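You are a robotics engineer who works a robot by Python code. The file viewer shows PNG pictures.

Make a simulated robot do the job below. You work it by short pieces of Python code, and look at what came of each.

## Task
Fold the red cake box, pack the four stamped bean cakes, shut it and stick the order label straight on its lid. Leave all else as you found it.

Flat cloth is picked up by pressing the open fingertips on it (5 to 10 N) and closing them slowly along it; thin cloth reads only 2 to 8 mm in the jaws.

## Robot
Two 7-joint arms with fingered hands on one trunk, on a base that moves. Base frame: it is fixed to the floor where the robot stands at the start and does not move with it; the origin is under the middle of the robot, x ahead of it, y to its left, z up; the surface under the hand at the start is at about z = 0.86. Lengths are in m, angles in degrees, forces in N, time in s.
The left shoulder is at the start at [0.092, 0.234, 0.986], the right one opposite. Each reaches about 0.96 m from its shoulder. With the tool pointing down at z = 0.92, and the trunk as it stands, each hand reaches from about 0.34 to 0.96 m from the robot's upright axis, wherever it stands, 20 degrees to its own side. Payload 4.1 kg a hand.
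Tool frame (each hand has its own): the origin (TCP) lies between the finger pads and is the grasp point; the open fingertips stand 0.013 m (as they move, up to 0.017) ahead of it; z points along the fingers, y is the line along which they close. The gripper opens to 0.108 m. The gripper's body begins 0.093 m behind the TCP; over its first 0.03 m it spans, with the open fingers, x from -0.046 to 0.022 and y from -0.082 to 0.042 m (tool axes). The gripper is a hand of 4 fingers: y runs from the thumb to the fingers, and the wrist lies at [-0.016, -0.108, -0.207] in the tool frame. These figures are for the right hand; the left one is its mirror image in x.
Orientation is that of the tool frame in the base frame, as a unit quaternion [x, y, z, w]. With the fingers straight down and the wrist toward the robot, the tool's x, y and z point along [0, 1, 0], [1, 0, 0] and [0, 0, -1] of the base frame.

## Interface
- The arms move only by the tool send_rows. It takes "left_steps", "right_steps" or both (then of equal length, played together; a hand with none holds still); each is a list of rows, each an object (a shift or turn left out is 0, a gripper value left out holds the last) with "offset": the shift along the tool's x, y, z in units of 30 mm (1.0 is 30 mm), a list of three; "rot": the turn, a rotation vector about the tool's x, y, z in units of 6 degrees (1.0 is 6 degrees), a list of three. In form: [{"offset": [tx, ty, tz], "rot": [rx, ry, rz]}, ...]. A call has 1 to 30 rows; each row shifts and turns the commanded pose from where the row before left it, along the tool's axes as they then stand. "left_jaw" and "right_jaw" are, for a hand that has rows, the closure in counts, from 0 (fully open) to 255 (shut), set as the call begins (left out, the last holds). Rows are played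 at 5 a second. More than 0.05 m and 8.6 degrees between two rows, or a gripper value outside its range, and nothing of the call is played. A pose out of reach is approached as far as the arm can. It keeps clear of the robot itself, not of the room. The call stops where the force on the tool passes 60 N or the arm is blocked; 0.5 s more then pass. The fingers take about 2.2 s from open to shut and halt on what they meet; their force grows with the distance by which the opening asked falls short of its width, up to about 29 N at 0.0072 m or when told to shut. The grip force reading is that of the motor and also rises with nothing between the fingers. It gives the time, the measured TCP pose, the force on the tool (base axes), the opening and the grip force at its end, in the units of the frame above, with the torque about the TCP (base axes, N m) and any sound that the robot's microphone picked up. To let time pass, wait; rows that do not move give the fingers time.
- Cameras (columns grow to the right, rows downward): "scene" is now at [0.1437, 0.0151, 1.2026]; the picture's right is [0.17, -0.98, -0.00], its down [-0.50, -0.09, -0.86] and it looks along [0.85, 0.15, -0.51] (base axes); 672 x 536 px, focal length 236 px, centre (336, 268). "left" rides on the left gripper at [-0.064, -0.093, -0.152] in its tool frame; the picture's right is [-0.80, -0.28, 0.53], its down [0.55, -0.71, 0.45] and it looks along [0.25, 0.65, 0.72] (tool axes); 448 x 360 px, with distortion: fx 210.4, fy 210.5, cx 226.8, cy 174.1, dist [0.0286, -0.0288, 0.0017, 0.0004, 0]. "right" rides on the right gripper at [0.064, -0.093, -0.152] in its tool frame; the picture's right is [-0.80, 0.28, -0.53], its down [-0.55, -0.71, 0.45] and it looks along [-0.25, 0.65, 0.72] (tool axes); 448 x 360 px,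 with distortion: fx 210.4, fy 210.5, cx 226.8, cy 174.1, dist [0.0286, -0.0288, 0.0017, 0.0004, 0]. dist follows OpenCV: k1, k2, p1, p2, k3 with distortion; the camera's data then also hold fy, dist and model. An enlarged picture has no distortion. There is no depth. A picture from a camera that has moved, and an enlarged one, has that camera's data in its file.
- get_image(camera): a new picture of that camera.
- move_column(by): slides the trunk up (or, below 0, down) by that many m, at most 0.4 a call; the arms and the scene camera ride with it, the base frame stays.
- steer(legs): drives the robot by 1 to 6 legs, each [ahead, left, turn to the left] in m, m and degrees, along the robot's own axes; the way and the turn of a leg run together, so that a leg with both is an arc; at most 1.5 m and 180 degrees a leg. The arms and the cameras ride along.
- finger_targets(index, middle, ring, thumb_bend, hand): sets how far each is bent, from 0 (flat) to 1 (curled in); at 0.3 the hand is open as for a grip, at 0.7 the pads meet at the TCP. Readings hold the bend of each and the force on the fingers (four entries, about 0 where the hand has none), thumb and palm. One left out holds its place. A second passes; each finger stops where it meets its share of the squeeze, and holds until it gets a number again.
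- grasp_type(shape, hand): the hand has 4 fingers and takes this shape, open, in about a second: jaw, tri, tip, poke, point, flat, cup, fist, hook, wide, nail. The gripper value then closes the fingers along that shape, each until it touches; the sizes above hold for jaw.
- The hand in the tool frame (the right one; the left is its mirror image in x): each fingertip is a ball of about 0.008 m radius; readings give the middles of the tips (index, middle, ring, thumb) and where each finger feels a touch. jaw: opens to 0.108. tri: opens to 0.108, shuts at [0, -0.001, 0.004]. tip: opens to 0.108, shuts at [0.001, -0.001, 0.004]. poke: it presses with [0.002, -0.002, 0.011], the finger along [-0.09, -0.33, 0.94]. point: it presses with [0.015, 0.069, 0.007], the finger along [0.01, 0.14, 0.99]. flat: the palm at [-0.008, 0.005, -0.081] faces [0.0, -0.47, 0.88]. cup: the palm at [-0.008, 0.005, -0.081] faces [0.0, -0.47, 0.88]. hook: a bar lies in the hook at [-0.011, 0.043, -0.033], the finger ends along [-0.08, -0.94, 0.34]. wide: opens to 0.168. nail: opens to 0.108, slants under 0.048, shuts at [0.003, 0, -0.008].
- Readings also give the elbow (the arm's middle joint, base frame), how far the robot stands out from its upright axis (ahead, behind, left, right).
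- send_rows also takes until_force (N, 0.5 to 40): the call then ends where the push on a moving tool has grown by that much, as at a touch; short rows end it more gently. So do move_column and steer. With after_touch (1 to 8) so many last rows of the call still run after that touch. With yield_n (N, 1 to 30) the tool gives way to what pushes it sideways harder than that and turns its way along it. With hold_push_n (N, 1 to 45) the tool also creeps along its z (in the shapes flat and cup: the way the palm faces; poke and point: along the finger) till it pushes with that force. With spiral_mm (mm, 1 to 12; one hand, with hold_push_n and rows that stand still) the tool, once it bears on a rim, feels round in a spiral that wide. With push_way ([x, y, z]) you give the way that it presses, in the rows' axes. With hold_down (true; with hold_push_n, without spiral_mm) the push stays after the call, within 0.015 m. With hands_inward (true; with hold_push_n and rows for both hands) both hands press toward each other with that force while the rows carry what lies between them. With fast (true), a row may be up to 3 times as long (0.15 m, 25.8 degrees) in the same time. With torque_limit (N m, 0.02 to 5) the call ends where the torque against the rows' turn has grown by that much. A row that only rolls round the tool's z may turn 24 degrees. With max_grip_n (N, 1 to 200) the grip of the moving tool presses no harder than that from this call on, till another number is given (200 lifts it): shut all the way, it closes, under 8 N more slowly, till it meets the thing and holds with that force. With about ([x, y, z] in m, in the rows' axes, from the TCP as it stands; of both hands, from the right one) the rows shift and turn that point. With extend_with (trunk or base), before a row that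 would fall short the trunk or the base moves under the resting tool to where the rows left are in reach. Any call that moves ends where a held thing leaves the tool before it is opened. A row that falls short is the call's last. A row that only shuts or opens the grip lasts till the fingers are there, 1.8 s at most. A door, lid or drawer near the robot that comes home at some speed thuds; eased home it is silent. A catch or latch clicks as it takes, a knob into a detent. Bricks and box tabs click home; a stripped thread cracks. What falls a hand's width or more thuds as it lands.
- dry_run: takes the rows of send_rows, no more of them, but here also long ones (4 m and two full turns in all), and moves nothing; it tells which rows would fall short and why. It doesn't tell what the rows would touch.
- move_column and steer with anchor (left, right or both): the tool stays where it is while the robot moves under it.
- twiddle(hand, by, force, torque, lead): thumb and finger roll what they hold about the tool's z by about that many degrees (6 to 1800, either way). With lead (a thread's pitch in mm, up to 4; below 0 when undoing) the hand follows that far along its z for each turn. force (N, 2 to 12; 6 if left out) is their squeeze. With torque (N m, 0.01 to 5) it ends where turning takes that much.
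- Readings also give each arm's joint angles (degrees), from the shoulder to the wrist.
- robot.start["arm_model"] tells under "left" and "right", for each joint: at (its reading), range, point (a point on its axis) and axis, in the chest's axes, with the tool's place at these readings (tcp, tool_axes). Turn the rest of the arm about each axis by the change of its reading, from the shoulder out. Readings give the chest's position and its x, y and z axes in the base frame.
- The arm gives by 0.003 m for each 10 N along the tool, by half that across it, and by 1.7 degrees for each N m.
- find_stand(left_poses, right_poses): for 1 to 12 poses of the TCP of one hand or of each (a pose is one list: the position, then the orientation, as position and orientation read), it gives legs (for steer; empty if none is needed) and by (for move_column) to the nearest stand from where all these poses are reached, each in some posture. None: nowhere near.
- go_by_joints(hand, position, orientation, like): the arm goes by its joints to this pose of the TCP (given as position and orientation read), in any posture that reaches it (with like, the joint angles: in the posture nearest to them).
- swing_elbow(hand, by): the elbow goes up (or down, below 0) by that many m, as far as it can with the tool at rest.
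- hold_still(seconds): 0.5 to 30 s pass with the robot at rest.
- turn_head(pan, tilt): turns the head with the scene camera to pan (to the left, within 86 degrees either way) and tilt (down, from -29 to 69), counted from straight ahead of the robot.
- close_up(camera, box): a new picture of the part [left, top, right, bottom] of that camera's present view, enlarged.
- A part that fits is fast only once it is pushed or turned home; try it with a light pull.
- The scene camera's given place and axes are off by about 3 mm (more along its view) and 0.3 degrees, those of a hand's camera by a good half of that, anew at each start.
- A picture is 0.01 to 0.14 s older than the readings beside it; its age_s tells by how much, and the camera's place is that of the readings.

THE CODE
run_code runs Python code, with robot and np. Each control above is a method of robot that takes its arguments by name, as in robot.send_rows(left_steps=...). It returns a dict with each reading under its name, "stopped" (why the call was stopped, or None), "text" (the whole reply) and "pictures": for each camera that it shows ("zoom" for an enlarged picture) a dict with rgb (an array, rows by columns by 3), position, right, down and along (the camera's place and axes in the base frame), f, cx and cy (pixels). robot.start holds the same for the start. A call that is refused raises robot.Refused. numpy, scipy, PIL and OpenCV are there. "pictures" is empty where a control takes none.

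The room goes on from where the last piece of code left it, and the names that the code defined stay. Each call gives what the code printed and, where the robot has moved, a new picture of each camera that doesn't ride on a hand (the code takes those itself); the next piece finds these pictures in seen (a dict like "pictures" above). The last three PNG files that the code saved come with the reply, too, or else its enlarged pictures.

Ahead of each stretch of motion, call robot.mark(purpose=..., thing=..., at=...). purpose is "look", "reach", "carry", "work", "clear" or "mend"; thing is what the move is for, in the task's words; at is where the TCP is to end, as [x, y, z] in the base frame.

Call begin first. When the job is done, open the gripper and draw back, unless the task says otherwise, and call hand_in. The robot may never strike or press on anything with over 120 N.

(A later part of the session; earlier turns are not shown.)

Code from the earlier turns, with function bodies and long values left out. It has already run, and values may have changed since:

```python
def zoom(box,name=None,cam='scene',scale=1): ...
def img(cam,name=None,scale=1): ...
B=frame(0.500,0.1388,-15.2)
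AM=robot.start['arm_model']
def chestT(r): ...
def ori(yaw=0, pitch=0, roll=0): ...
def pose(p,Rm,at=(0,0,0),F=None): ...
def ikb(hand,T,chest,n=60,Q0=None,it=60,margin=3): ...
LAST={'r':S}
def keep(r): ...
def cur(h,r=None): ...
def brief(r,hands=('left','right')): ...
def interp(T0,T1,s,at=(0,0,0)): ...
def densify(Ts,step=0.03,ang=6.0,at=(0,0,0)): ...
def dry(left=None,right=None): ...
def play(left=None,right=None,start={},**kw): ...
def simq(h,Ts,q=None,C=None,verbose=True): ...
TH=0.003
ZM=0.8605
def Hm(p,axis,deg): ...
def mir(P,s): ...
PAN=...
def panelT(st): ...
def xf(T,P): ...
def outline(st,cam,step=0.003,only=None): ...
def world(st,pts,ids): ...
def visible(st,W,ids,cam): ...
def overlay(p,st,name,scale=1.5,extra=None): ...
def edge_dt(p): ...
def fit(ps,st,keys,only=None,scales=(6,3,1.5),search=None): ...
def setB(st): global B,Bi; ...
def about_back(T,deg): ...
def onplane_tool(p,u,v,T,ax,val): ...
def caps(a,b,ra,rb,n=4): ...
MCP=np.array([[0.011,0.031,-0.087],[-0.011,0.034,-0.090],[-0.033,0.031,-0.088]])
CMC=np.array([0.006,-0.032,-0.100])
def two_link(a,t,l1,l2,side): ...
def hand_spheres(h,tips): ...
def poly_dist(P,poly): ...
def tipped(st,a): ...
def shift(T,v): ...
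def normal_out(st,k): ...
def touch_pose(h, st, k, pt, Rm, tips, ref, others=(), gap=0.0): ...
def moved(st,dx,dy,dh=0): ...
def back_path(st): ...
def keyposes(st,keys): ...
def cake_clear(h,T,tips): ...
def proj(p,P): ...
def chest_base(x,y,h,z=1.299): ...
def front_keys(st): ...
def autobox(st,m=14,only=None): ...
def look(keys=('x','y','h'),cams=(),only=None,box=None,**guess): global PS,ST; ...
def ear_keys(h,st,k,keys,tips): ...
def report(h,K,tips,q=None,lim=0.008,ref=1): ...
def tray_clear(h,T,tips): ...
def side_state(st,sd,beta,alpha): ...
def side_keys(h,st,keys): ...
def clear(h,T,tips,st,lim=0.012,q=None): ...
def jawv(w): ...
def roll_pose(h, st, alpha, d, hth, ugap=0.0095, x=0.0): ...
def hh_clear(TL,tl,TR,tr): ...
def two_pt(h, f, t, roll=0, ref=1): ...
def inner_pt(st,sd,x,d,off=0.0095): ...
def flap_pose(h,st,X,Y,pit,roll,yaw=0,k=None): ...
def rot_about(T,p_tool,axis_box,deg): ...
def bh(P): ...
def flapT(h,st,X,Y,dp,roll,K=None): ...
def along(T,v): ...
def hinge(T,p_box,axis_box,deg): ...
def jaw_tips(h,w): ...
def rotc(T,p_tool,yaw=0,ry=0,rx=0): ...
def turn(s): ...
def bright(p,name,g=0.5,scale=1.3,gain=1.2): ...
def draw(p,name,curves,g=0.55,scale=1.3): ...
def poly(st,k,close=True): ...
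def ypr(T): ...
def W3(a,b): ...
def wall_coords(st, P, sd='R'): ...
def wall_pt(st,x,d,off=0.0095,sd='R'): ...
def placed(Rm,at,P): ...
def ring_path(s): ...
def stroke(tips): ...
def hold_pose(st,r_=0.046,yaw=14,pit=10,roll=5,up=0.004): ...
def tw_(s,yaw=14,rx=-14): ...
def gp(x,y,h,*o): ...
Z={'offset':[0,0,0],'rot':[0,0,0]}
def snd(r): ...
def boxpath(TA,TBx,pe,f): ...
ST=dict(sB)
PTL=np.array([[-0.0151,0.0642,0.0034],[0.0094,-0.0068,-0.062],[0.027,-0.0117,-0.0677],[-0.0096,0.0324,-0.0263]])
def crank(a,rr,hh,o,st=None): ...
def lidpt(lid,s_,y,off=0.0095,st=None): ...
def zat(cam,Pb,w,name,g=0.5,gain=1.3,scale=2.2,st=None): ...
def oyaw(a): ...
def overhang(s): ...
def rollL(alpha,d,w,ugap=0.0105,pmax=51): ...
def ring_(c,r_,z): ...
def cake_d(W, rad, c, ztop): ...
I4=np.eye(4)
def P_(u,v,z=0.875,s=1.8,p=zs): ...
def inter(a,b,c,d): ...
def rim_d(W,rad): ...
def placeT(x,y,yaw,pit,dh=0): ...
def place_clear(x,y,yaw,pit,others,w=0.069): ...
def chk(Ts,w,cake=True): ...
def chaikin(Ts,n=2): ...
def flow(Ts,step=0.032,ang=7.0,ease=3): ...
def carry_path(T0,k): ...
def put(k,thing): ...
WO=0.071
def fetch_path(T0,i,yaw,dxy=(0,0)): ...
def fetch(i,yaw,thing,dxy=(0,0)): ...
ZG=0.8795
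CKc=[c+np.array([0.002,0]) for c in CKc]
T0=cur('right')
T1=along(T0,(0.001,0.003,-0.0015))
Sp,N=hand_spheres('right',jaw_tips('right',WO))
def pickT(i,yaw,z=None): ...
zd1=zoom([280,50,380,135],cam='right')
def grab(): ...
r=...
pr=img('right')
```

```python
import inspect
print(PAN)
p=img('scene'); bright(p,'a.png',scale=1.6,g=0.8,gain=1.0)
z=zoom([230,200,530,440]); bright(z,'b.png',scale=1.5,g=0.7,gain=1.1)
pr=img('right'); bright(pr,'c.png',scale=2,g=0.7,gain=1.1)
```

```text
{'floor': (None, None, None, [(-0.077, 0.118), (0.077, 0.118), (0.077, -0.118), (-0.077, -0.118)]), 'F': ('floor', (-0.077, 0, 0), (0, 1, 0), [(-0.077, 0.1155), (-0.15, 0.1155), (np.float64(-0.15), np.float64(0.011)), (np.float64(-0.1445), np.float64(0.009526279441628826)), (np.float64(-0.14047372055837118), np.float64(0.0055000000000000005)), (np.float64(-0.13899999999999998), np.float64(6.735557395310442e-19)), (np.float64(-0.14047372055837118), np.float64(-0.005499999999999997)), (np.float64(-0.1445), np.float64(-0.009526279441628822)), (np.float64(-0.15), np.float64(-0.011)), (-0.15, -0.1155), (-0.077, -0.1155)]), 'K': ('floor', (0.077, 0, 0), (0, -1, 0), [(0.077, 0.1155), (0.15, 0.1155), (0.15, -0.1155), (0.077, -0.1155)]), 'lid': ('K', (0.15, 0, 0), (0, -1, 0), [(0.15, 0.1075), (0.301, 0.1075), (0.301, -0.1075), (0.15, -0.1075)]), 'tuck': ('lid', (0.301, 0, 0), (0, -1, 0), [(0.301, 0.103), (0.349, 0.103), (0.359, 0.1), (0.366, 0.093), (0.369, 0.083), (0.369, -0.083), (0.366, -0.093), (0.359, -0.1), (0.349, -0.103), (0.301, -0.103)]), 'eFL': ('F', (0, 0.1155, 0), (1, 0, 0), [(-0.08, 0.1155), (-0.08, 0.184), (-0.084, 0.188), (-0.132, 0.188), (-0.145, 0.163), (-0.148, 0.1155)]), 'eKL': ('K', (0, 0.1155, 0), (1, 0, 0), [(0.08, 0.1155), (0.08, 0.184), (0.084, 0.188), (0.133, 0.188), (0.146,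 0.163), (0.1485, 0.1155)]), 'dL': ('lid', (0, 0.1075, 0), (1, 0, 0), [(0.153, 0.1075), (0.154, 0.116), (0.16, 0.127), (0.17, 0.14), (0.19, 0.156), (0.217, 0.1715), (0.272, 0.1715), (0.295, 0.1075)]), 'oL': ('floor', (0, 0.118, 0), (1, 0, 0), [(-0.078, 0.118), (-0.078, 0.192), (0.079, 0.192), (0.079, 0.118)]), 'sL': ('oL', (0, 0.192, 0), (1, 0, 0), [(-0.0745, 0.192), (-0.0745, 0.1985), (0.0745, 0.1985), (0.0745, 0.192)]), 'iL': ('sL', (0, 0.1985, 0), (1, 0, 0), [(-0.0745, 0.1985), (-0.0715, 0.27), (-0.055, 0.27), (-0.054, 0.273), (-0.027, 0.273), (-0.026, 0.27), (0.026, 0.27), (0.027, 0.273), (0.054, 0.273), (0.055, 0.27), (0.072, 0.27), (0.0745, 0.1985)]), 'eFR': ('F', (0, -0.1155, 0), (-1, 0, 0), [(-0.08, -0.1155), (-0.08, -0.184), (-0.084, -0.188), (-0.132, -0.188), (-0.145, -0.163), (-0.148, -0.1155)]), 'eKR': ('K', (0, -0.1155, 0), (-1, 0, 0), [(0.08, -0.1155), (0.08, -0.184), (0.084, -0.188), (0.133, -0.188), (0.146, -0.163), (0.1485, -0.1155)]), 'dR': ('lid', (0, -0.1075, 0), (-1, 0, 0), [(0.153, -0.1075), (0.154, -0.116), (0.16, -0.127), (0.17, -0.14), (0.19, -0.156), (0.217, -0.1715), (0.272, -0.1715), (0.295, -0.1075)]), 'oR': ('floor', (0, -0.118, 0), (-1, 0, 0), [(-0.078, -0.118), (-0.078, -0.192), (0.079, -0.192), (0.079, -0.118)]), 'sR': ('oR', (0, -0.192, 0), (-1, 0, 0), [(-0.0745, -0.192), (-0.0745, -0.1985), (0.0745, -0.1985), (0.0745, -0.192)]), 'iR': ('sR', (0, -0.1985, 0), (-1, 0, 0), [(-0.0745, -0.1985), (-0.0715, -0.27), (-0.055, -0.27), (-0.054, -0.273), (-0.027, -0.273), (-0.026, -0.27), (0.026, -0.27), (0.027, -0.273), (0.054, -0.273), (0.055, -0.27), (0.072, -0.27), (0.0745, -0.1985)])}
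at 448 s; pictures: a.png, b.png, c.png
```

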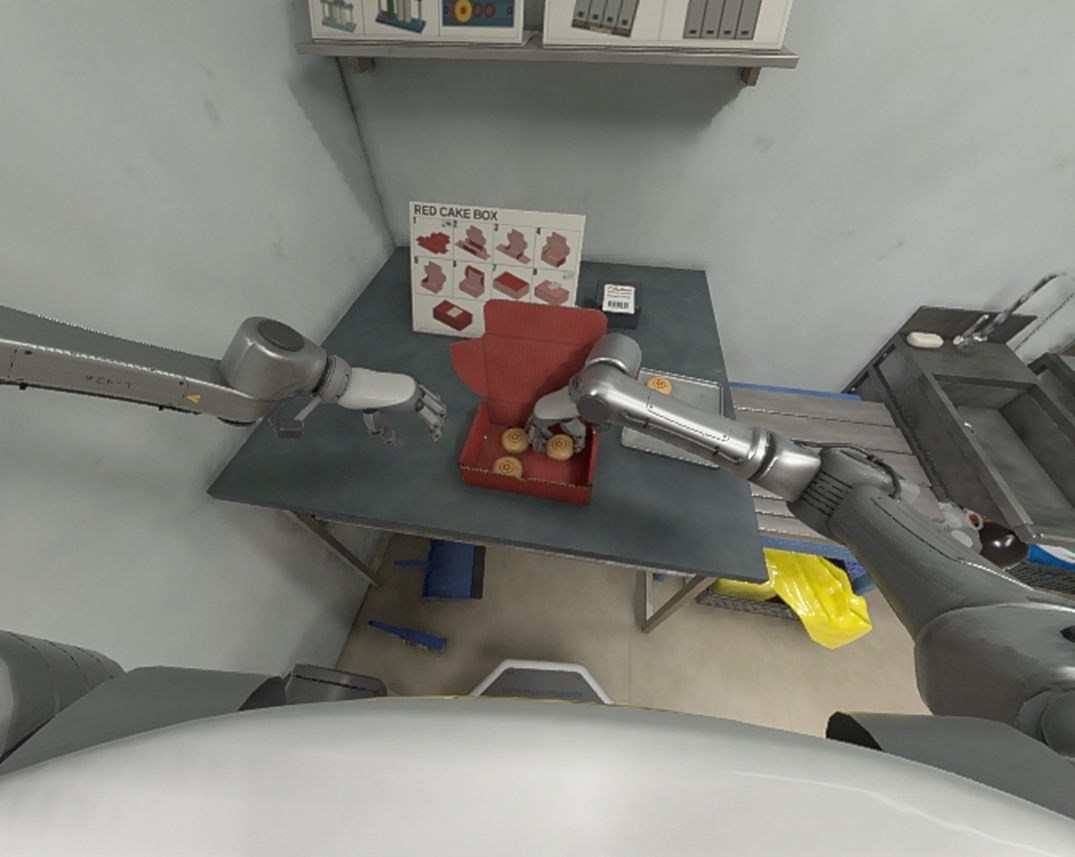

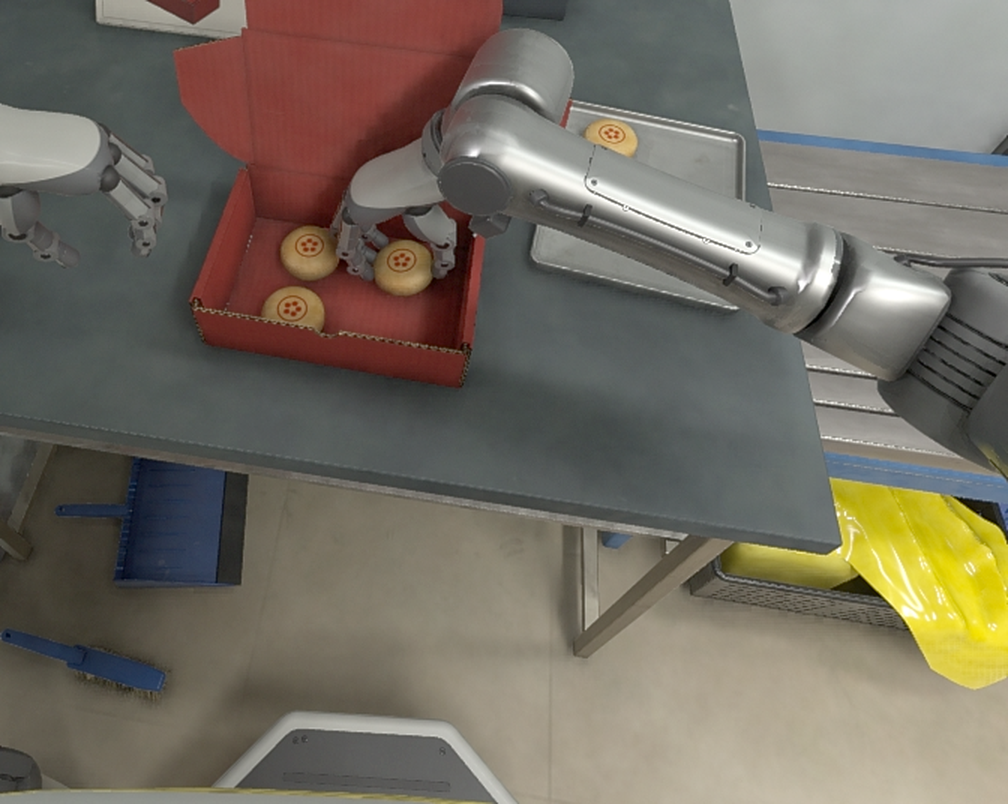

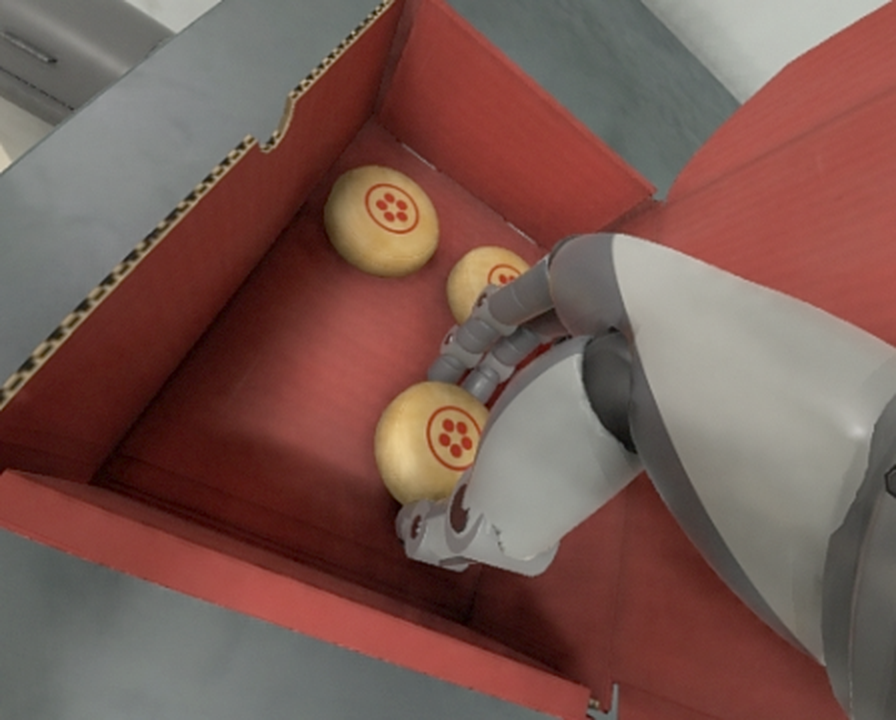

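```python
T0=cur('right')
for yaw in (50,56,62,68,72):
    K_,Tg=fetch_path(T0,0,yaw); 
    Sp,N=hand_spheres('right',jaw_tips('right',WO)); W=xf(Tg,Sp[:,:3])
    print(yaw, round(rim_d(W,Sp[:,3]),4), round(cake_d(W,Sp[:,3],CKc[0],0.864+0.031),4))
K_,Tg=fetch_path(T0,0,62); P=flow([T0]+K_); chk([T0]+P,WO); print(len(P)); dry(right=P+[Tg])
p=img('scene'); u=proj(p,np.array([[CKc[0][0],CKc[0][1],0.88]]))[0]; z=zoom([u[0]-40,u[1]-32,u[0]+40,u[1]+32])
t=np.linspace(0,2*np.pi,40)
draw(z,'a.png',[(np.c_[CKc[0][0]+0.0295*np.cos(t),CKc[0][1]+0.0295*np.sin(t),0.879+0*t],(0,255,0))],g=0.8,scale=1.3)
```

```text
50 0.0012 0.0048
56 0.0009 0.0048
62 0.0011 0.0048
68 0.0017 0.0048
72 0.0012 0.0048
[((4, 'iR', 'thumb'), [0.029, -0.046, 0.031]), ((6, 'iR', 'thumb'), [0.029, -0.046, 0.042]), ((7, 'iR', 'thumb'), [0.029, -0.046, 0.052]), ((7, 'dR', 'ring'), [0.037, -0.232, 0.105]), ((9, 'iR', 'thumb'), [0.029, -0.046, 0.062])] [ 51.  38. -40.  65.  85. -66. -48.]
19
every row is in reach
right fingertips at the last pose, as now bent (base frame): [[0.707, -0.285, 0.874], [0.725, -0.293, 0.875], [0.738, -0.307, 0.878], [0.686, -0.35, 0.876]]
at 448 s; pictures: scene, a.png
```

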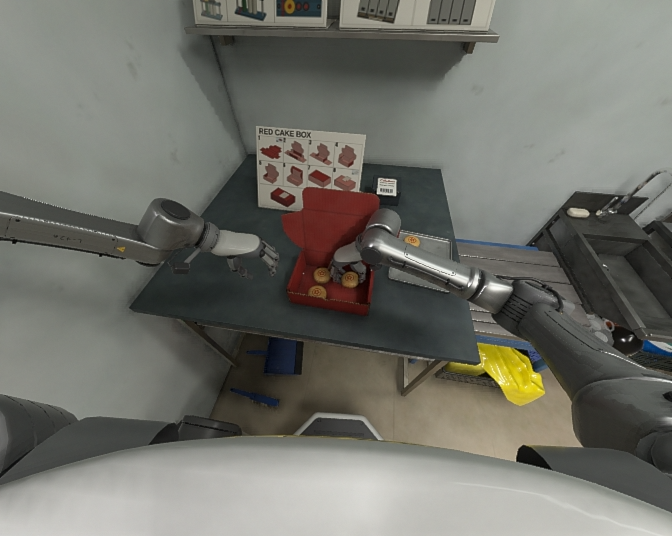

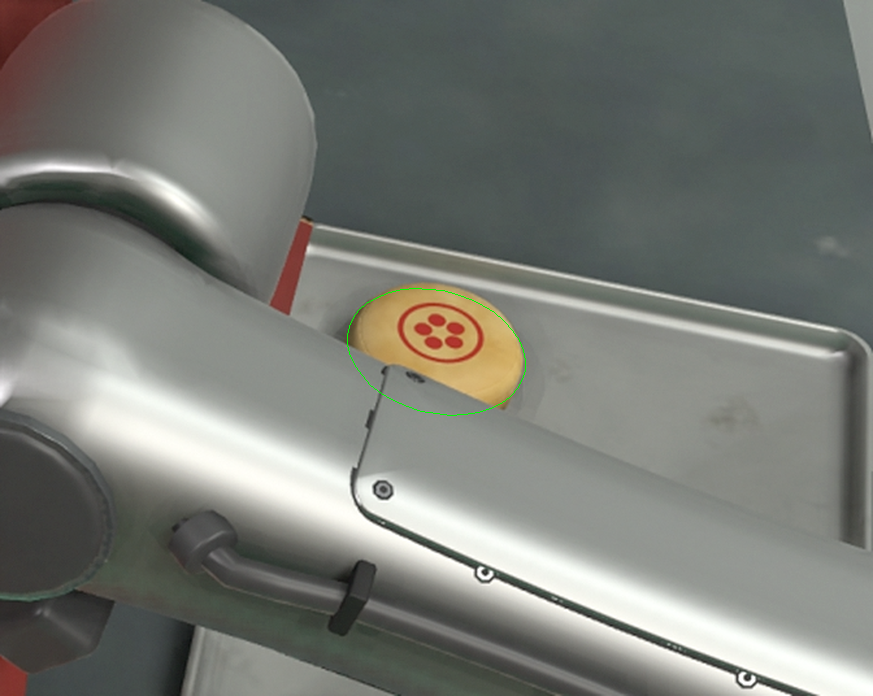

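```python
r=fetch(0,68,'bean cake 4')
pr=img('right'); bright(pr,'a.png',scale=2,g=0.7,gain=1.1)
z=zoom([260,200,480,376]); bright(z,'b.png',scale=1.4,g=0.7,gain=1.1)
```

```text
[((4, 'iR', 'thumb'), [0.029, -0.046, 0.031]), ((6, 'iR', 'thumb'), [0.029, -0.046, 0.042]), ((7, 'iR', 'thumb'), [0.029, -0.046, 0.052]), ((7, 'dR', 'ring'), [0.05, -0.24, 0.103]), ((8, 'dR', 'ring'), [0.037, -0.232, 0.105])] [ 53.  37. -40.  60.  88. -69. -56.]
t 455.2 stopped: None
right tcp(box) [ 0.2414 -0.2442  0.8793] F(box) [-0.6  0.9  0.2] w 0.0722 ff [0.0, 0.1, 0.0, 0.0, 0.0, 0.0] q [ 52.  36. -40.  59.  88. -68. -58.] elb [-0.09 -0.45  1.14]
   tips(box) [[0.2396, -0.2006, 0.8744], [0.2566, -0.2027, 0.8755], [0.2753, -0.2056, 0.8781], [0.2399, -0.2888, 0.8766]]
   > right joints allow a turn about the tool's z of: [180.0, -20.0]
at 455 s; pictures: scene, a.png, b.png
```

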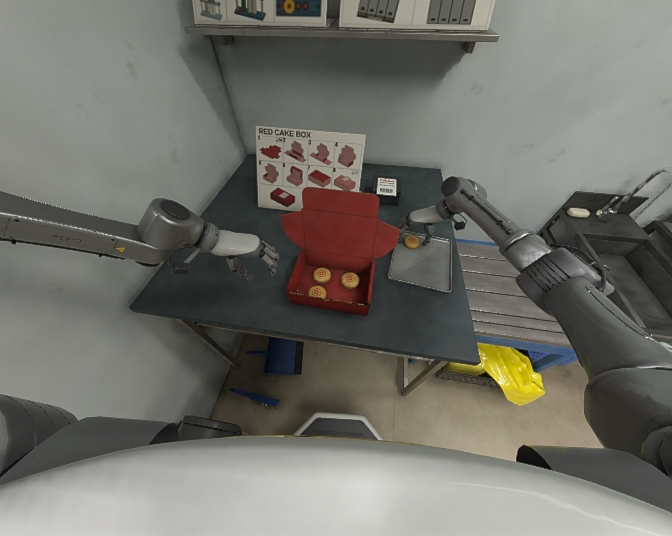

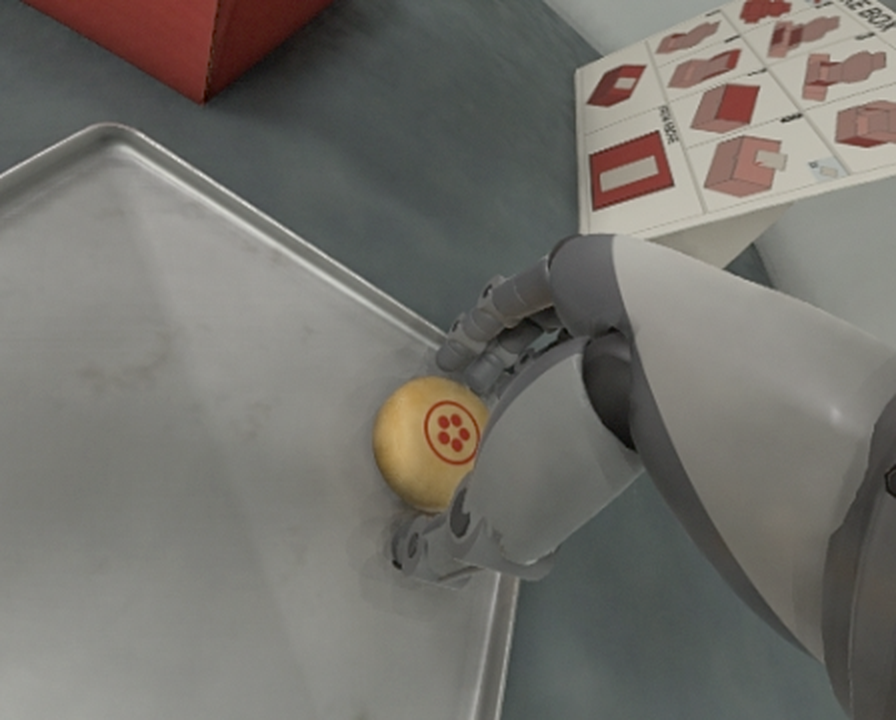

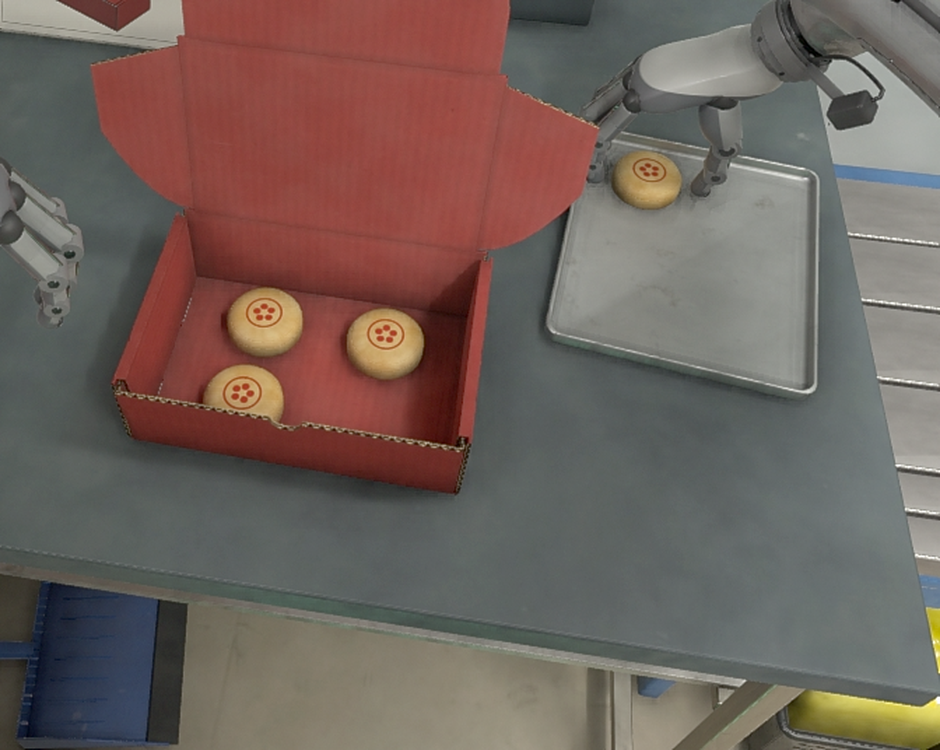

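```python
z=zoom([280,20,400,116],cam='right'); 
from PIL import Image
Image.fromarray(np.rot90(z['rgb'],1)).resize((z['rgb'].shape[0]*2,z['rgb'].shape[1]*2),Image.LANCZOS).save('a.png')
z=zoom([320,0,448,110],cam='right'); 
Image.fromarray(np.rot90(z['rgb'],1)).resize((z['rgb'].shape[0]*2,z['rgb'].shape[1]*2),Image.LANCZOS).save('b.png')
z=zoom([250,120,370,216]); bright(z,'c.png',scale=1.6,g=1,gain=1)
```

```text
at 455 s; pictures: a.png, b.png, c.png
```

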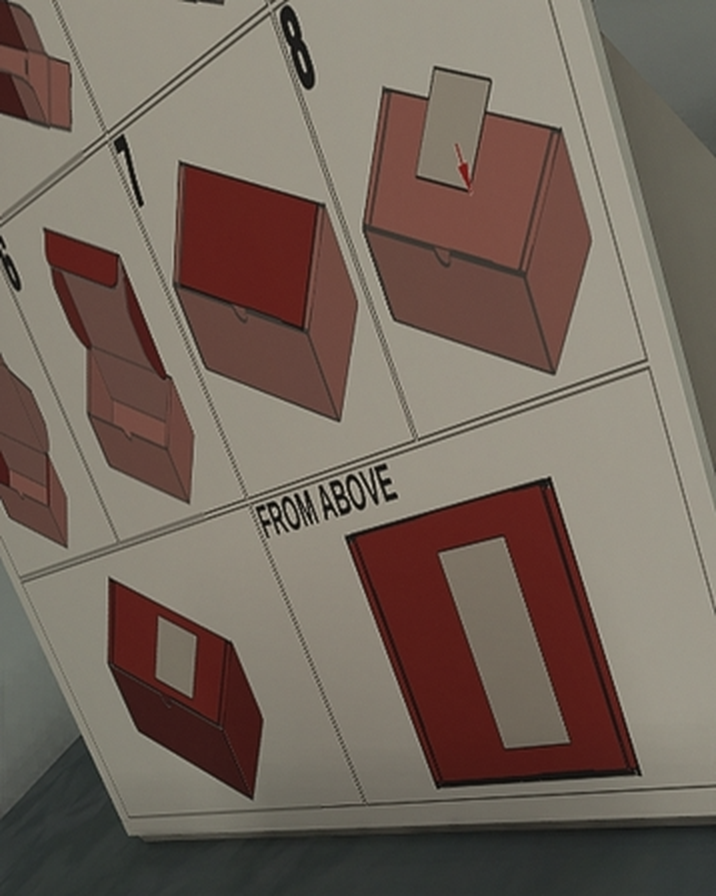

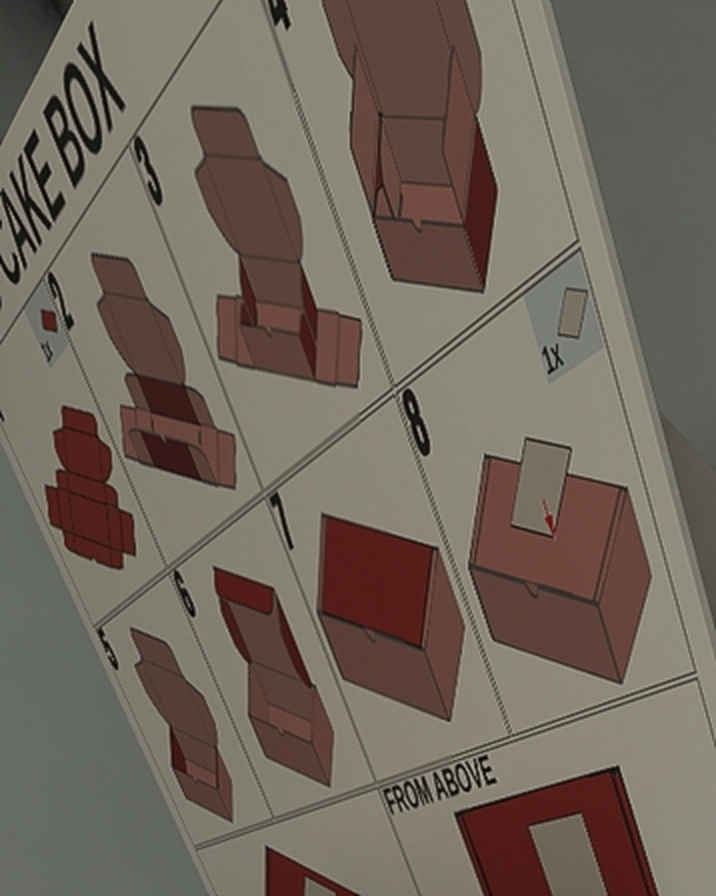

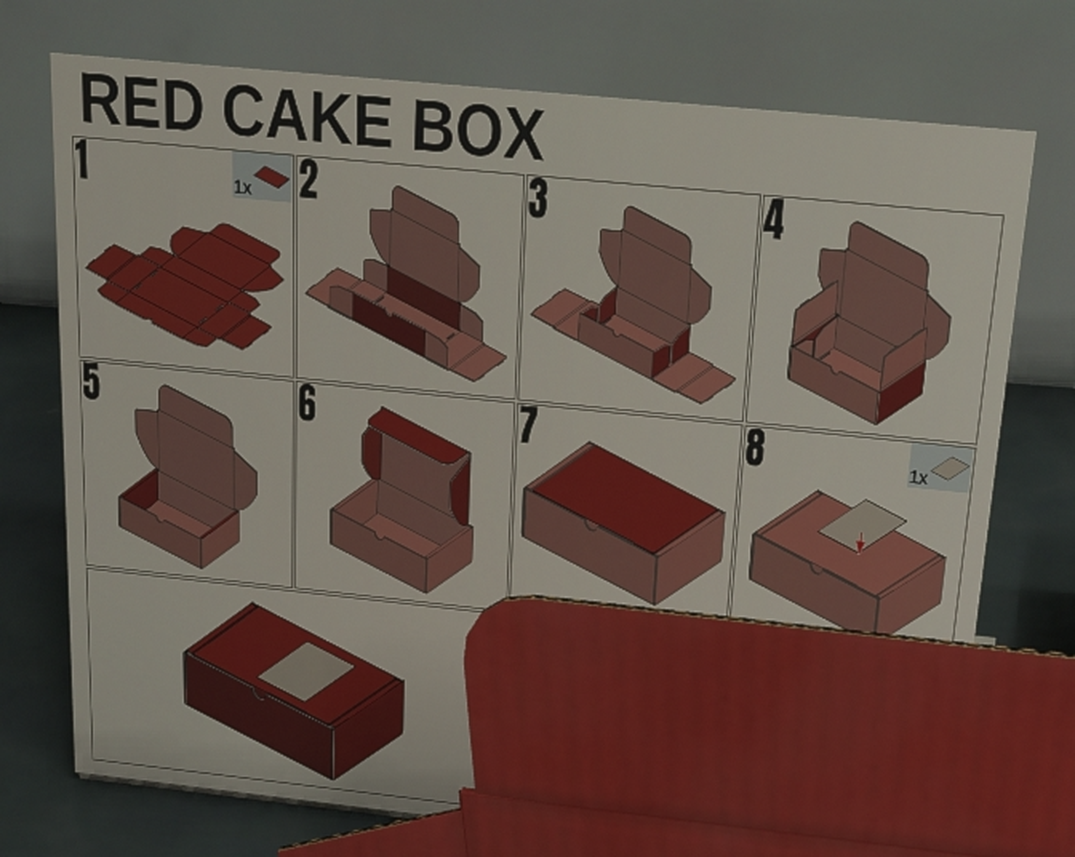

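```python
import cv2
Hh=cv2.getPerspectiveTransform(np.float32([[347,535],[551,480],[640,774],[437,787]]),np.float32([[0.078,0.1195],[0.078,-0.1195],[-0.078,-0.1195],[-0.078,0.1195]]))
print(cv2.perspectiveTransform(np.float32([[[438,552],[504,537],[570,742],[505,749]]]),Hh).round(4))
if grab():
    r=put(3,'bean cake 4')
pr=img('right'); bright(pr,'a.png',scale=2,g=0.7,gain=1.1)
z=zoom([260,200,480,376]); bright(z,'b.png',scale=1.4,g=0.7,gain=1.1)
```

```text
[[[ 0.0571  0.0192]
  [ 0.0567 -0.0564]
  [-0.0569 -0.0572]
  [-0.0577  0.0183]]]
t 457.0 stopped: None
right tcp(box) [ 0.2406 -0.2452  0.8814] F(box) [-0.7  0.8  0.2] w 0.0506 ff [3.2, 2.5, 0.0, 0.0, 5.5, 0.0] q [ 52.  36. -40.  60.  88. -68. -58.] elb [-0.09 -0.45  1.14]
   tips(box) [[0.2366, -0.2124, 0.8762], [0.2543, -0.2132, 0.8767], [0.2717, -0.2221, 0.8807], [0.2382, -0.2815, 0.8784]]
   > left_mean force: [-0.02, -0.17, 0.16]
   > right_mean force: [-0.1, 0.05, 0.15]
   > right_touch: [[0.0083, 0.0273, 0.0052], [-0.0088, 0.0267, 0.0045], -, [-0.0019, -0.0291, 0.0029]]
   > right joints allow a turn about the tool's z of: [180.0, -20.0]
6.5
[((4, 'iR', 'thumb'), [-0.039, -0.046, 0.02]), ((9, 'iR', 'thumb'), [-0.039, -0.046, 0.034]), ((11, 'iR', 'thumb'), [-0.039, -0.046, 0.045])] [ 39.  30. -59. 115.  49. -75.   4.]
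t 463.5 stopped: stopped in row 4 (right hand): the force on the tool changed by as much as was asked; the commanded pose now lies on the row's line, as far along as the tool got
right tcp(box) [-0.0379 -0.0448  0.8837] F(box) [-0.1  0.3 -1.4] w 0.0512 ff [3.4, 2.1, 0.0, 0.0, 5.2, 0.1] q [ 40.  30. -60. 116.  49. -75.   5.] elb [-0.15 -0.44  1.06]
   tips(box) [[-0.0422, -0.0128, 0.8745], [-0.024, -0.0143, 0.8743], [-0.0071, -0.022, 0.8781], [-0.0401, -0.0811, 0.8872]]
   > right_touch: [[0.0076, 0.0274, 0.0036], [-0.0093, 0.027, 0.0046], -, [-0.0019, -0.03, 0.0034]]
   > right joints allow a turn about the tool's z of: [100.0, -180.0]
   > stopped in row 4 (right hand): the force on the tool changed by as much as was asked; the commanded pose now lies on the row's line, as far along as the tool got
[]
at 463 s; pictures: scene, a.png, b.png
```

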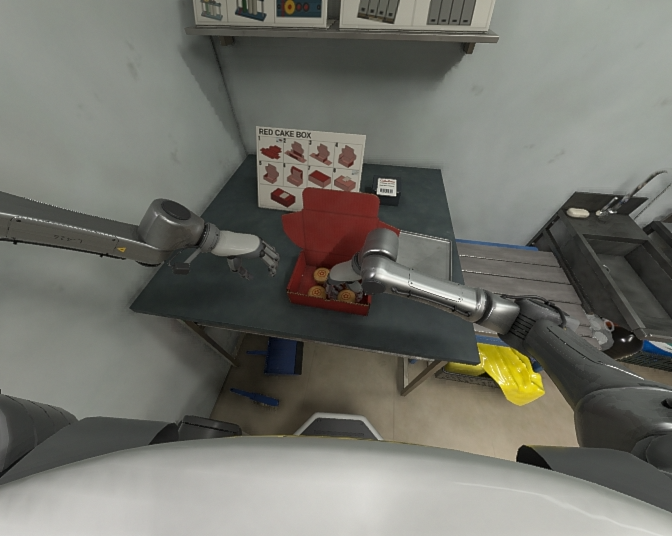

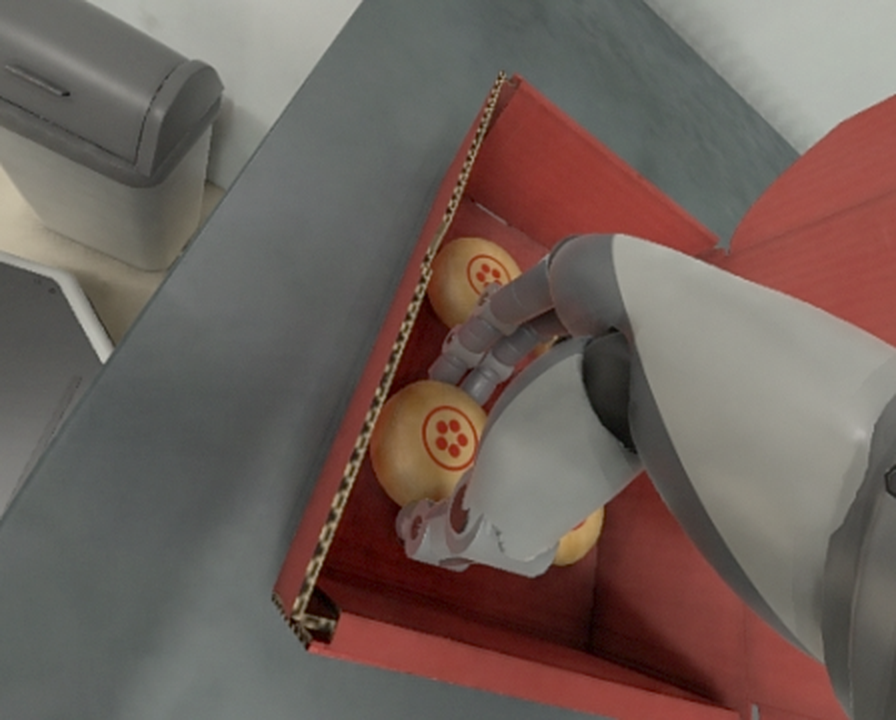

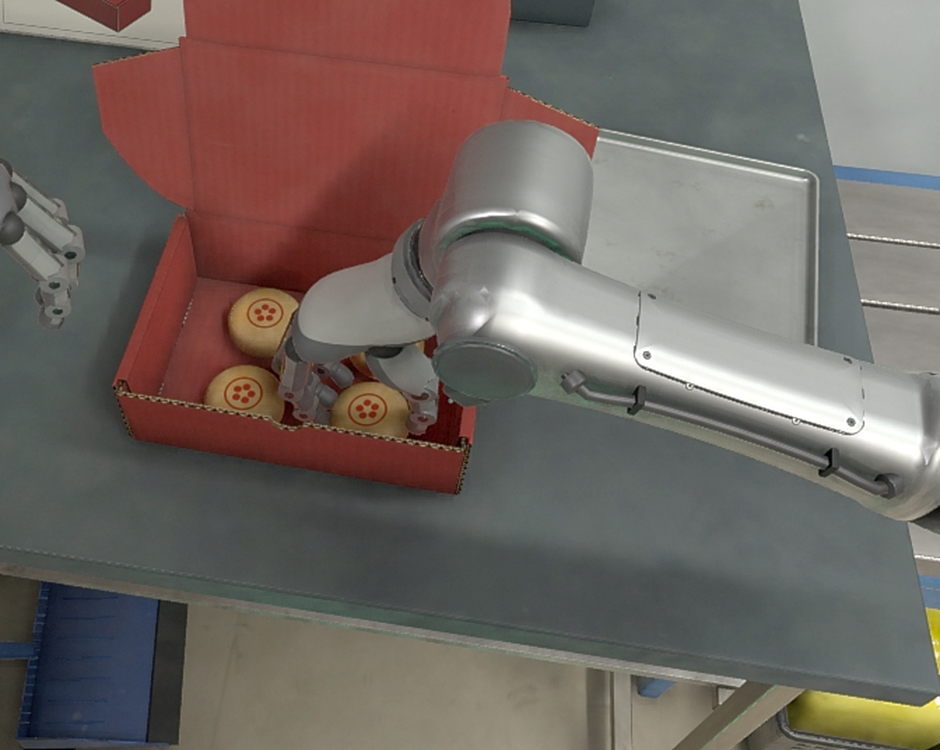

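```python
print(MCP, CMC, TH)
print({h:np.array(AM[h]['range']).round().tolist() for h in AM})
print(LAST['r']['text'])
PT={'left':np.array(PTL),'right':np.array(PTL)*[-1,1,1]}
Sp,N=hand_spheres('right',PT['right']); print(Sp[np.char.startswith(N,'index')].round(4))
look(keys=('x','y','h','K','lid','dL','dR','tuck','F')); print(ST)
```

```text
[[ 0.011  0.031 -0.087]
 [-0.011  0.034 -0.09 ]
 [-0.033  0.031 -0.088]] [ 0.006 -0.032 -0.1  ] 0.003
{'left': [[-66.0, 170.0], [-23.0, 147.0], [-147.0, 147.0], [2.0, 144.0], [-164.0, 164.0], [-115.0, 115.0], [-172.0, 172.0]], 'right': [[-66.0, 170.0], [-23.0, 147.0], [-147.0, 147.0], [2.0, 144.0], [-164.0, 164.0], [-115.0, 115.0], [-172.0, 172.0]]}
time_s: 463.5
left_position: [0.4931, 0.1728, 0.9947]
left_orientation: [0.992, 0.122, 0.005, 0.044]
left_wrist_force: [0.3, -0.2, -0.6]
left_wrist_torque: [0.0, 0.01, 0.0]
left_width: 0.0408
left_gripper_force: 0.1
left_shape: jaw
left_bend: [0.55, 0.55, 0.56, 0.54]
left_finger forces: [0.0, 0.0, 0.1, 0.1, 0.0, 0.0]
left_fingertips: [[-0.0091, 0.0273, 0.0039], [0.0086, 0.0281, 0.0041], [0.0269, 0.0285, -0.0003], [0.0014, -0.0283, 0.0025]]
left_joint angles: [89.4, 80.2, -128.2, 118.8, -16.0, 10.2, 84.8]
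left_elbow: [0.3224, 0.5189, 1.3985]
right_position: [0.4765, -0.0575, 0.8837]
right_orientation: [0.186, 0.979, -0.087, -0.017]
right_wrist_force: [0.0, 0.3, -1.4]
right_wrist_torque: [0.01, -0.02, 0.01]
right_width: 0.0512
right_gripper_force: 6.0
right_shape: jaw
right_bend: [0.52, 0.51, 0.56, 0.52]
right_finger forces: [3.4, 2.1, 0.0, 0.0, 5.2, 0.1]
right_fingertips: [[0.0087, 0.0323, 0.0036], [-0.0096, 0.0333, 0.0036], [-0.0274, 0.0274, 0.0007], [-0.0029, -0.0363, 0.003]]
right_touch: [[0.0076, 0.0274, 0.0036], [-0.0093, 0.027, 0.0046], -, [-0.0019, -0.03, 0.0034]]
right_joint angles: [40.3, 30.5, -59.8, 115.7, 48.9, -74.7, 4.6]
right_elbow: [0.2787, -0.4179, 1.0579]
right joints allow a turn about the tool's z of: [100.0, -180.0]
trunk travel left (down, up): [-0.808, 0.132]
robot x, y, heading: [-0.0222, -0.0104, -5.8]
stands out: [0.56, 0.289, 0.641, 0.449]
chest position: [-0.0153, -0.0044, 1.3003]
chest axes: [[0.9948, -0.1021, -0.0039], [0.1021, 0.9948, -0.0012], [0.004, 0.0008, 1.0]]
head pan, tilt: [3.1, 52.0]
stopped in row 4 (right hand): the force on the tool changed by as much as was asked; the commanded pose now lies on the row's line, as far along as the tool got
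[[ 0.011   0.031  -0.087   0.011 ]
 [ 0.0115  0.0353 -0.0752  0.0109]
 [ 0.0121  0.0396 -0.0635  0.0107]
 [ 0.0126  0.044  -0.0517  0.0106]
 [ 0.0131  0.0483 -0.0399  0.0105]
 [ 0.0131  0.0483 -0.0399  0.0105]
 [ 0.0135  0.0515 -0.0313  0.01  ]
 [ 0.0139  0.0547 -0.0226  0.0095]
 [ 0.0143  0.0578 -0.0139  0.009 ]
 [ 0.0147  0.061  -0.0053  0.0085]
 [ 0.0151  0.0642  0.0034  0.008 ]]
fit {'x': 0.5232, 'y': -0.0226, 'h': -13.6, 'K': 82.2, 'lid': 0.2, 'dL': 4.3, 'dR': 0.3, 'tuck': 3.4, 'F': 86.4} inl 0.71
{'x': 0.5231823732955123, 'y': -0.022565329347882152, 'h': -13.58098767774022, 'z': 0.8605, 'rx': 0, 'ry': 0, 'F': 86.35620353852681, 'K': 82.17327934053719, 'lid': 0.232707516040203, 'tuck': 3.4105329326570475, 'eFL': 90, 'eKL': 90, 'dL': 4.3459536927049705, 'oL': 90, 'sL': 88, 'iL': 92, 'eFR': 90, 'eKR': 90, 'dR': 0.29057216745664816, 'oR': 90, 'sR': 88, 'iR': 92}
at 463 s; pictures: a.png
```

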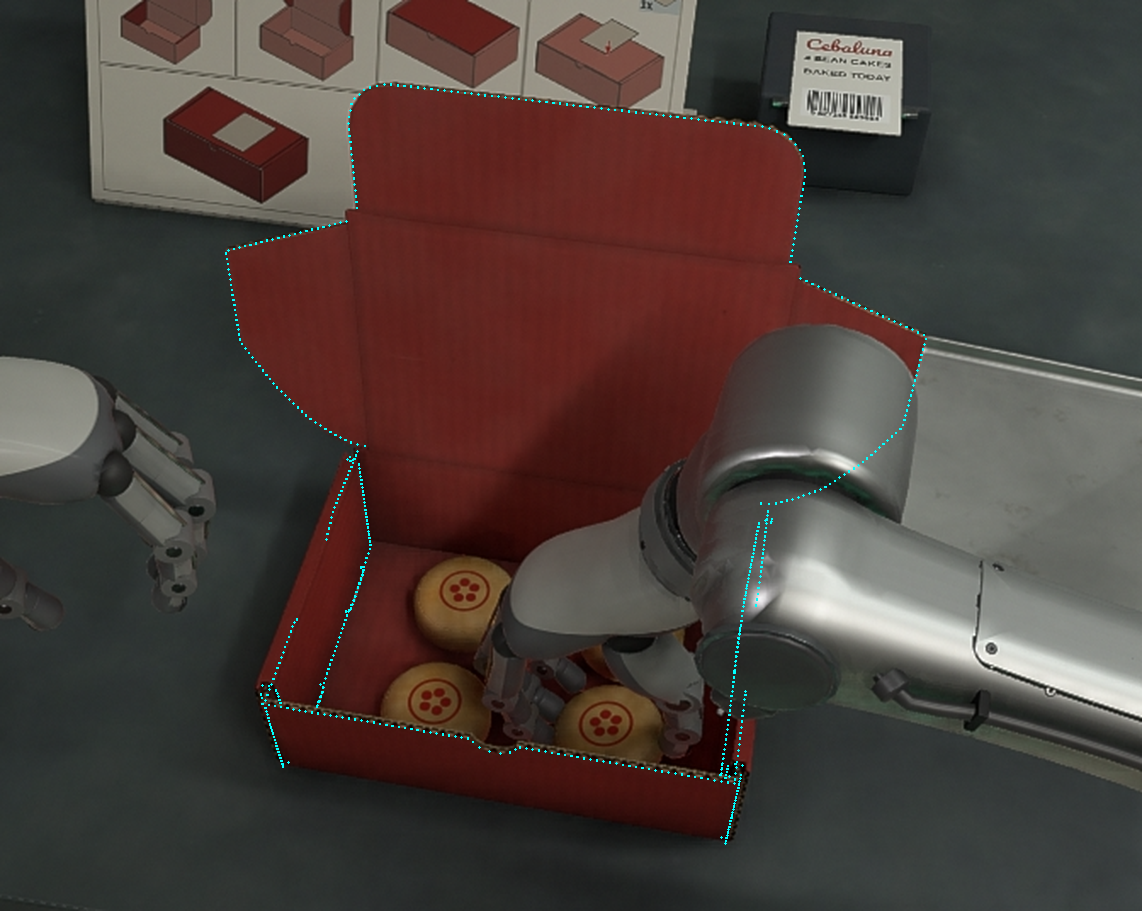

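```python
ST.update(K=83.5,lid=-1.0,dL=2.5,dR=2.5,tuck=2.0,F=86); setB(ST)
def stt(lam=None,phi=None,tau=None,st=None):
    s=dict(st or ST)
    if lam is not None: s['lid']=lam+90-s['K']
    if phi is not None: s['dL']=s['dR']=phi
    if tau is not None: s['tuck']=tau
    return s
def flap_pose(h,st,yaw,pit,X=0.098,e=0.02):
    sy=1 if h=='left' else -1; k='dL' if sy>0 else 'dR'; phi=st[k]; a=np.radians(max(90-yaw-phi,0))
    s_=0.064-e*np.cos(a)+0.0105*np.sin(a)-0.008*np.radians(max(phi-(90-yaw),0))
    T,info=touch_pose(h,st,k,(X,0) if False else (0.15+X,sy*(0.1075+s_)),ori(-sy*yaw,pit),PT[h],0)
    return T,info,s_
for yaw,pit in((40,55),(45,50),(35,55)):
  print('yaw',yaw,pit)
  for h in('left','right'):
    Ts=[]
    for lam,phi in[(-7.5,2.5),(-7,20),(-5,40),(-3,60),(0,80),(3,95),(20,95),(40,95),(55,95)]:
        s=stt(lam,phi); T,info,s_=flap_pose(h,s,yaw,pit); Ts.append(T)
        if h=='right' and yaw==40: print(lam,phi,round(s_,4),info,bh(xf(T,PT[h][0])),clear(h,T,PT[h],s,0.012))
    simq(h,densify([cur(h)]+Ts,step=0.02))
```

```text
yaw 40 55
    [  78.   82. -116.  117.  -12.   10.   79.] [-0.34  0.49  1.36]
    [ 37.  75. -70. 109.   3.  12.  57.] [-0.39  0.5   1.23]
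    [ 20.  57. -46.  95.   9.  20.  43.] [-0.4   0.45  1.1 ]
    [ 14.  53. -40.  98.  10.  20.  39.] [-0.43  0.44  1.07]
    [  8.  51. -37. 106.   7.  15.  37.] [-0.46  0.43  1.05]
    [  1.  49. -36. 108.   5.  17.  33.] [-0.5   0.41  1.03]
    [ -2.  47. -37. 104.   4.  21.  30.] [-0.52  0.4   1.02]
-7.5 2.5 0.0582 (12, ('dR', 'index')) [ 0.1168 -0.1666  0.1672] [(0, 'dR', 'index'), (12, 'dR', 'index tip')]
-7 20 0.0519 (9, ('dR', 'index')) [ 0.0968 -0.1626  0.1698] [(0, 'dR', 'index'), (9, 'dR', 'index tip')]
-5 40 0.0461 (4, ('dR', 'index')) [ 0.0746 -0.1515  0.1718] [(0, 'dR', 'index'), (4, 'dR', 'index tip')]
-3 60 0.0426 (0, None) [ 0.0583 -0.137   0.1721] [(0, 'dR', 'index tip'), (1, 'dR', 'index')]
0 80 0.0398 (0, None) [ 0.0477 -0.1238  0.1705] [(0, 'dR', 'index tip'), (4, 'dR', 'index')]
3 95 0.0377 (0, None) [ 0.0418 -0.1137  0.1684] [(0, 'dR', 'index tip'), (6, 'dR', 'index')]
20 95 0.0377 (0, None) [ 0.0157 -0.1137  0.1515] [(0, 'dR', 'index tip'), (6, 'dR', 'index')]
40 95 0.0377 (0, None) [-0.0071 -0.1137  0.1229] [(0, 'dR', 'index tip'), (6, 'dR', 'index')]
55 95 0.0377 (0, None) [-0.017  -0.1137  0.0973] [(0, 'dR', 'index tip'), (6, 'dR', 'index')]
    [ 37.  33. -57. 118.  46. -71.   5.] [-0.16 -0.46  1.05]
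    [ 23.  40. -47. 123.  35. -52.   5.] [-0.23 -0.53  1.03]
    [  9.  39. -34. 122.  28. -30.   5.] [-0.32 -0.55  1.  ]
    [  1.  31. -23. 116.  26.  -9.   3.] [-0.37 -0.52  0.97]
    [ -5.  28. -23. 122.  22. -12.   2.] [-0.41 -0.5   0.95]
    [ -8.  21. -26. 125.  16. -15.  -0.] [-0.44 -0.46  0.94]
    [-16.  21. -30. 123.  15.  -7.  -4.] [-0.5  -0.47  0.95]
    [-17.  21. -31. 120.  15.  -3.  -5.] [-0.5  -0.47  0.95]
yaw 45 50
    [  78.   81. -116.  116.  -12.   11.   79.] [-0.33  0.49  1.36]
    [ 48.  78. -82. 109.   2.  14.  62.] [-0.37  0.5   1.27]
    [ 31.  67. -61.  99.  10.  20.  49.] [-0.38  0.48  1.17]
    [ 25.  59. -52.  93.  14.  25.  43.] [-0.38  0.46  1.12]
    [ 20.  60. -48. 100.  13.  21.  41.] [-0.41  0.46  1.11]
    [ 14.  58. -45. 108.  11.  15.  38.] [-0.44  0.46  1.09]
    [  7.  57. -44. 109.   9.  17.  35.] [-0.47  0.45  1.08]
    [  4.  55. -44. 106.   8.  20.  32.] [-0.49  0.44  1.06]
    [  4.  55. -44. 106.   8.  20.  32.] [-0.49  0.44  1.06]
    [ 37.  33. -57. 118.  47. -71.   4.] [-0.16 -0.46  1.05]
    [ 23.  41. -45. 123.  39. -51.   4.] [-0.23 -0.54  1.04]
    [ 10.  42. -33. 122.  35. -29.   3.] [-0.31 -0.56  1.02]
    [  3.  38. -25. 119.  34. -14.   2.] [-0.35 -0.55  0.99]
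    [ -3.  32. -25. 126.  28. -19.   1.] [-0.4  -0.53  0.97]
    [ -9.  27. -28. 128.  22. -19.  -2.] [-0.44 -0.5   0.95]
    [-14.  27. -31. 124.  22. -10.  -6.] [-0.48 -0.51  0.96]
    [-14.  27. -31. 124.  22. -10.  -6.] [-0.48 -0.51  0.96]
yaw 35 55
    [  78.   82. -116.  117.  -12.   10.   79.] [-0.34  0.49  1.36]
    [ 33.  75. -66. 111.   1.   9.  59.] [-0.39  0.5   1.22]
    [ 16.  53. -40.  98.   4.  14.  46.] [-0.42  0.44  1.07]
    [  9.  48. -34. 100.   3.  15.  42.] [-0.45  0.42  1.04]
    [  4.  46. -32. 108.  -0.   9.  40.] [-0.48  0.4   1.02]
    [ -4.  43. -31. 110.  -3.  12.  36.] [-0.52  0.39  1.01]
    [ -7.  41. -32. 106.  -4.  17.  33.] [-0.54  0.37  1.  ]
    [ 37.  33. -58. 118.  46. -71.   5.] [-0.16 -0.46  1.05]
    [ 23.  39. -48. 124.  32. -55.   8.] [-0.23 -0.52  1.03]
    [  9.  37. -36. 123.  21. -36.   9.] [-0.32 -0.54  0.99]
    [ -1.  28. -24. 118.  15. -17.   8.] [-0.38 -0.5   0.96]
    [ -6.  23. -22. 121.  12. -14.   7.] [-0.42 -0.47  0.94]
    [-10.  17. -25. 125.   7. -16.   5.] [-0.46 -0.44  0.93]
    [-17.  15. -28. 124.   4. -10.   2.] [-0.51 -0.43  0.94]
    [-20.  15. -30. 119.   4.  -3.  -1.] [-0.53 -0.43  0.94]
at 463 s; pictures: none, as the robot has not moved
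```

```python
YA,PA=40,55
def bshift(T,d): 
    T=T.copy(); T[:3,3]+=B[:3,:3]@np.array(d,float); return T
S0=stt(-7.5,2.5)
A0={h:flap_pose(h,S0,YA,PA)[0] for h in('left','right')}
PRE={'left':bshift(A0['left'],(-0.035,0.052,0)),'right':bshift(A0['right'],(-0.035,-0.052,0))}
T0=cur('right'); y0,p0,_=ypr(T0)
KR=[T0,shift(T0,(0,0,0.03)),shift(T0,(0,0,0.095)),pose((-0.025,-0.17,ZM+0.135),ori(64,18)),PRE['right']]
PR=flow(KR); 
T0L=cur('left'); n=len(PR); 
ss=(1-np.cos(np.pi*np.arange(1,n+1)/n))/2
PL=[interp(T0L,PRE['left'],s) for s in ss]
print(n, bh(PRE['right'][:3,3]), bh(PRE['left'][:3,3]))
chk([T0]+PR,WO)
def chk2(h,Ts,tips,st,lim=0.012,skip=('floor',),n=5):
    q=LAST['r'][h+'_joint angles']; C=chestT(LAST['r']); worst=[]
    for T in densify(Ts,step=0.012):
        Q,el=ikb(h,T,C,Q0=[q],it=25)
        if not len(Q): print('IK lost',bh(T[:3,3])); continue
        q=Q[0]; cl=[c for c in clear(h,T,tips,st,lim,q=q) if c[1] not in skip]
        if cl: worst.append((cl[0],bh(T[:3,3]).round(3).tolist()))
    worst.sort(key=lambda a:a[0][0]); print(h,worst[:n],np.round(q))
chk2('left',[T0L]+PL,jaw_tips('left',0.041),ST,0.02)
for h in PRE: print(h,clear(h,PRE[h],PT[h],ST,0.04),clear(h,PRE[h],jaw_tips(h,0.07),ST,0.04))
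dry(left=PL,right=PR)
```

```text
16 [ 0.0612 -0.2556  0.1166] [0.0612 0.2556 0.1166]
[((6, 'iR', 'thumb'), [-0.037, -0.045, 0.033]), ((8, 'iR', 'thumb'), [-0.037, -0.045, 0.044]), ((10, 'iR', 'thumb'), [-0.037, -0.045, 0.054]), ((11, 'iR', 'thumb'), [-0.037, -0.045, 0.064])] [ -7.  38. -20. 121.  38.  -6.  -5.]
left [] [ 16.  60. -44.  93.  18.  29.  36.]
left [(39, 'dL', 'index tip')] []
right [(39, 'dR', 'index tip')] []
every row is in reach
left fingertips at the last pose, as now bent (base frame): [[0.647, 0.19, 0.998], [0.662, 0.201, 0.999], [0.674, 0.214, 1.001], [0.637, 0.223, 0.953]]
right fingertips at the last pose, as now bent (base frame): [[0.536, -0.267, 1.001], [0.545, -0.284, 1.002], [0.547, -0.302, 0.999], [0.506, -0.296, 0.946]]
at 463 s; pictures: scene
```

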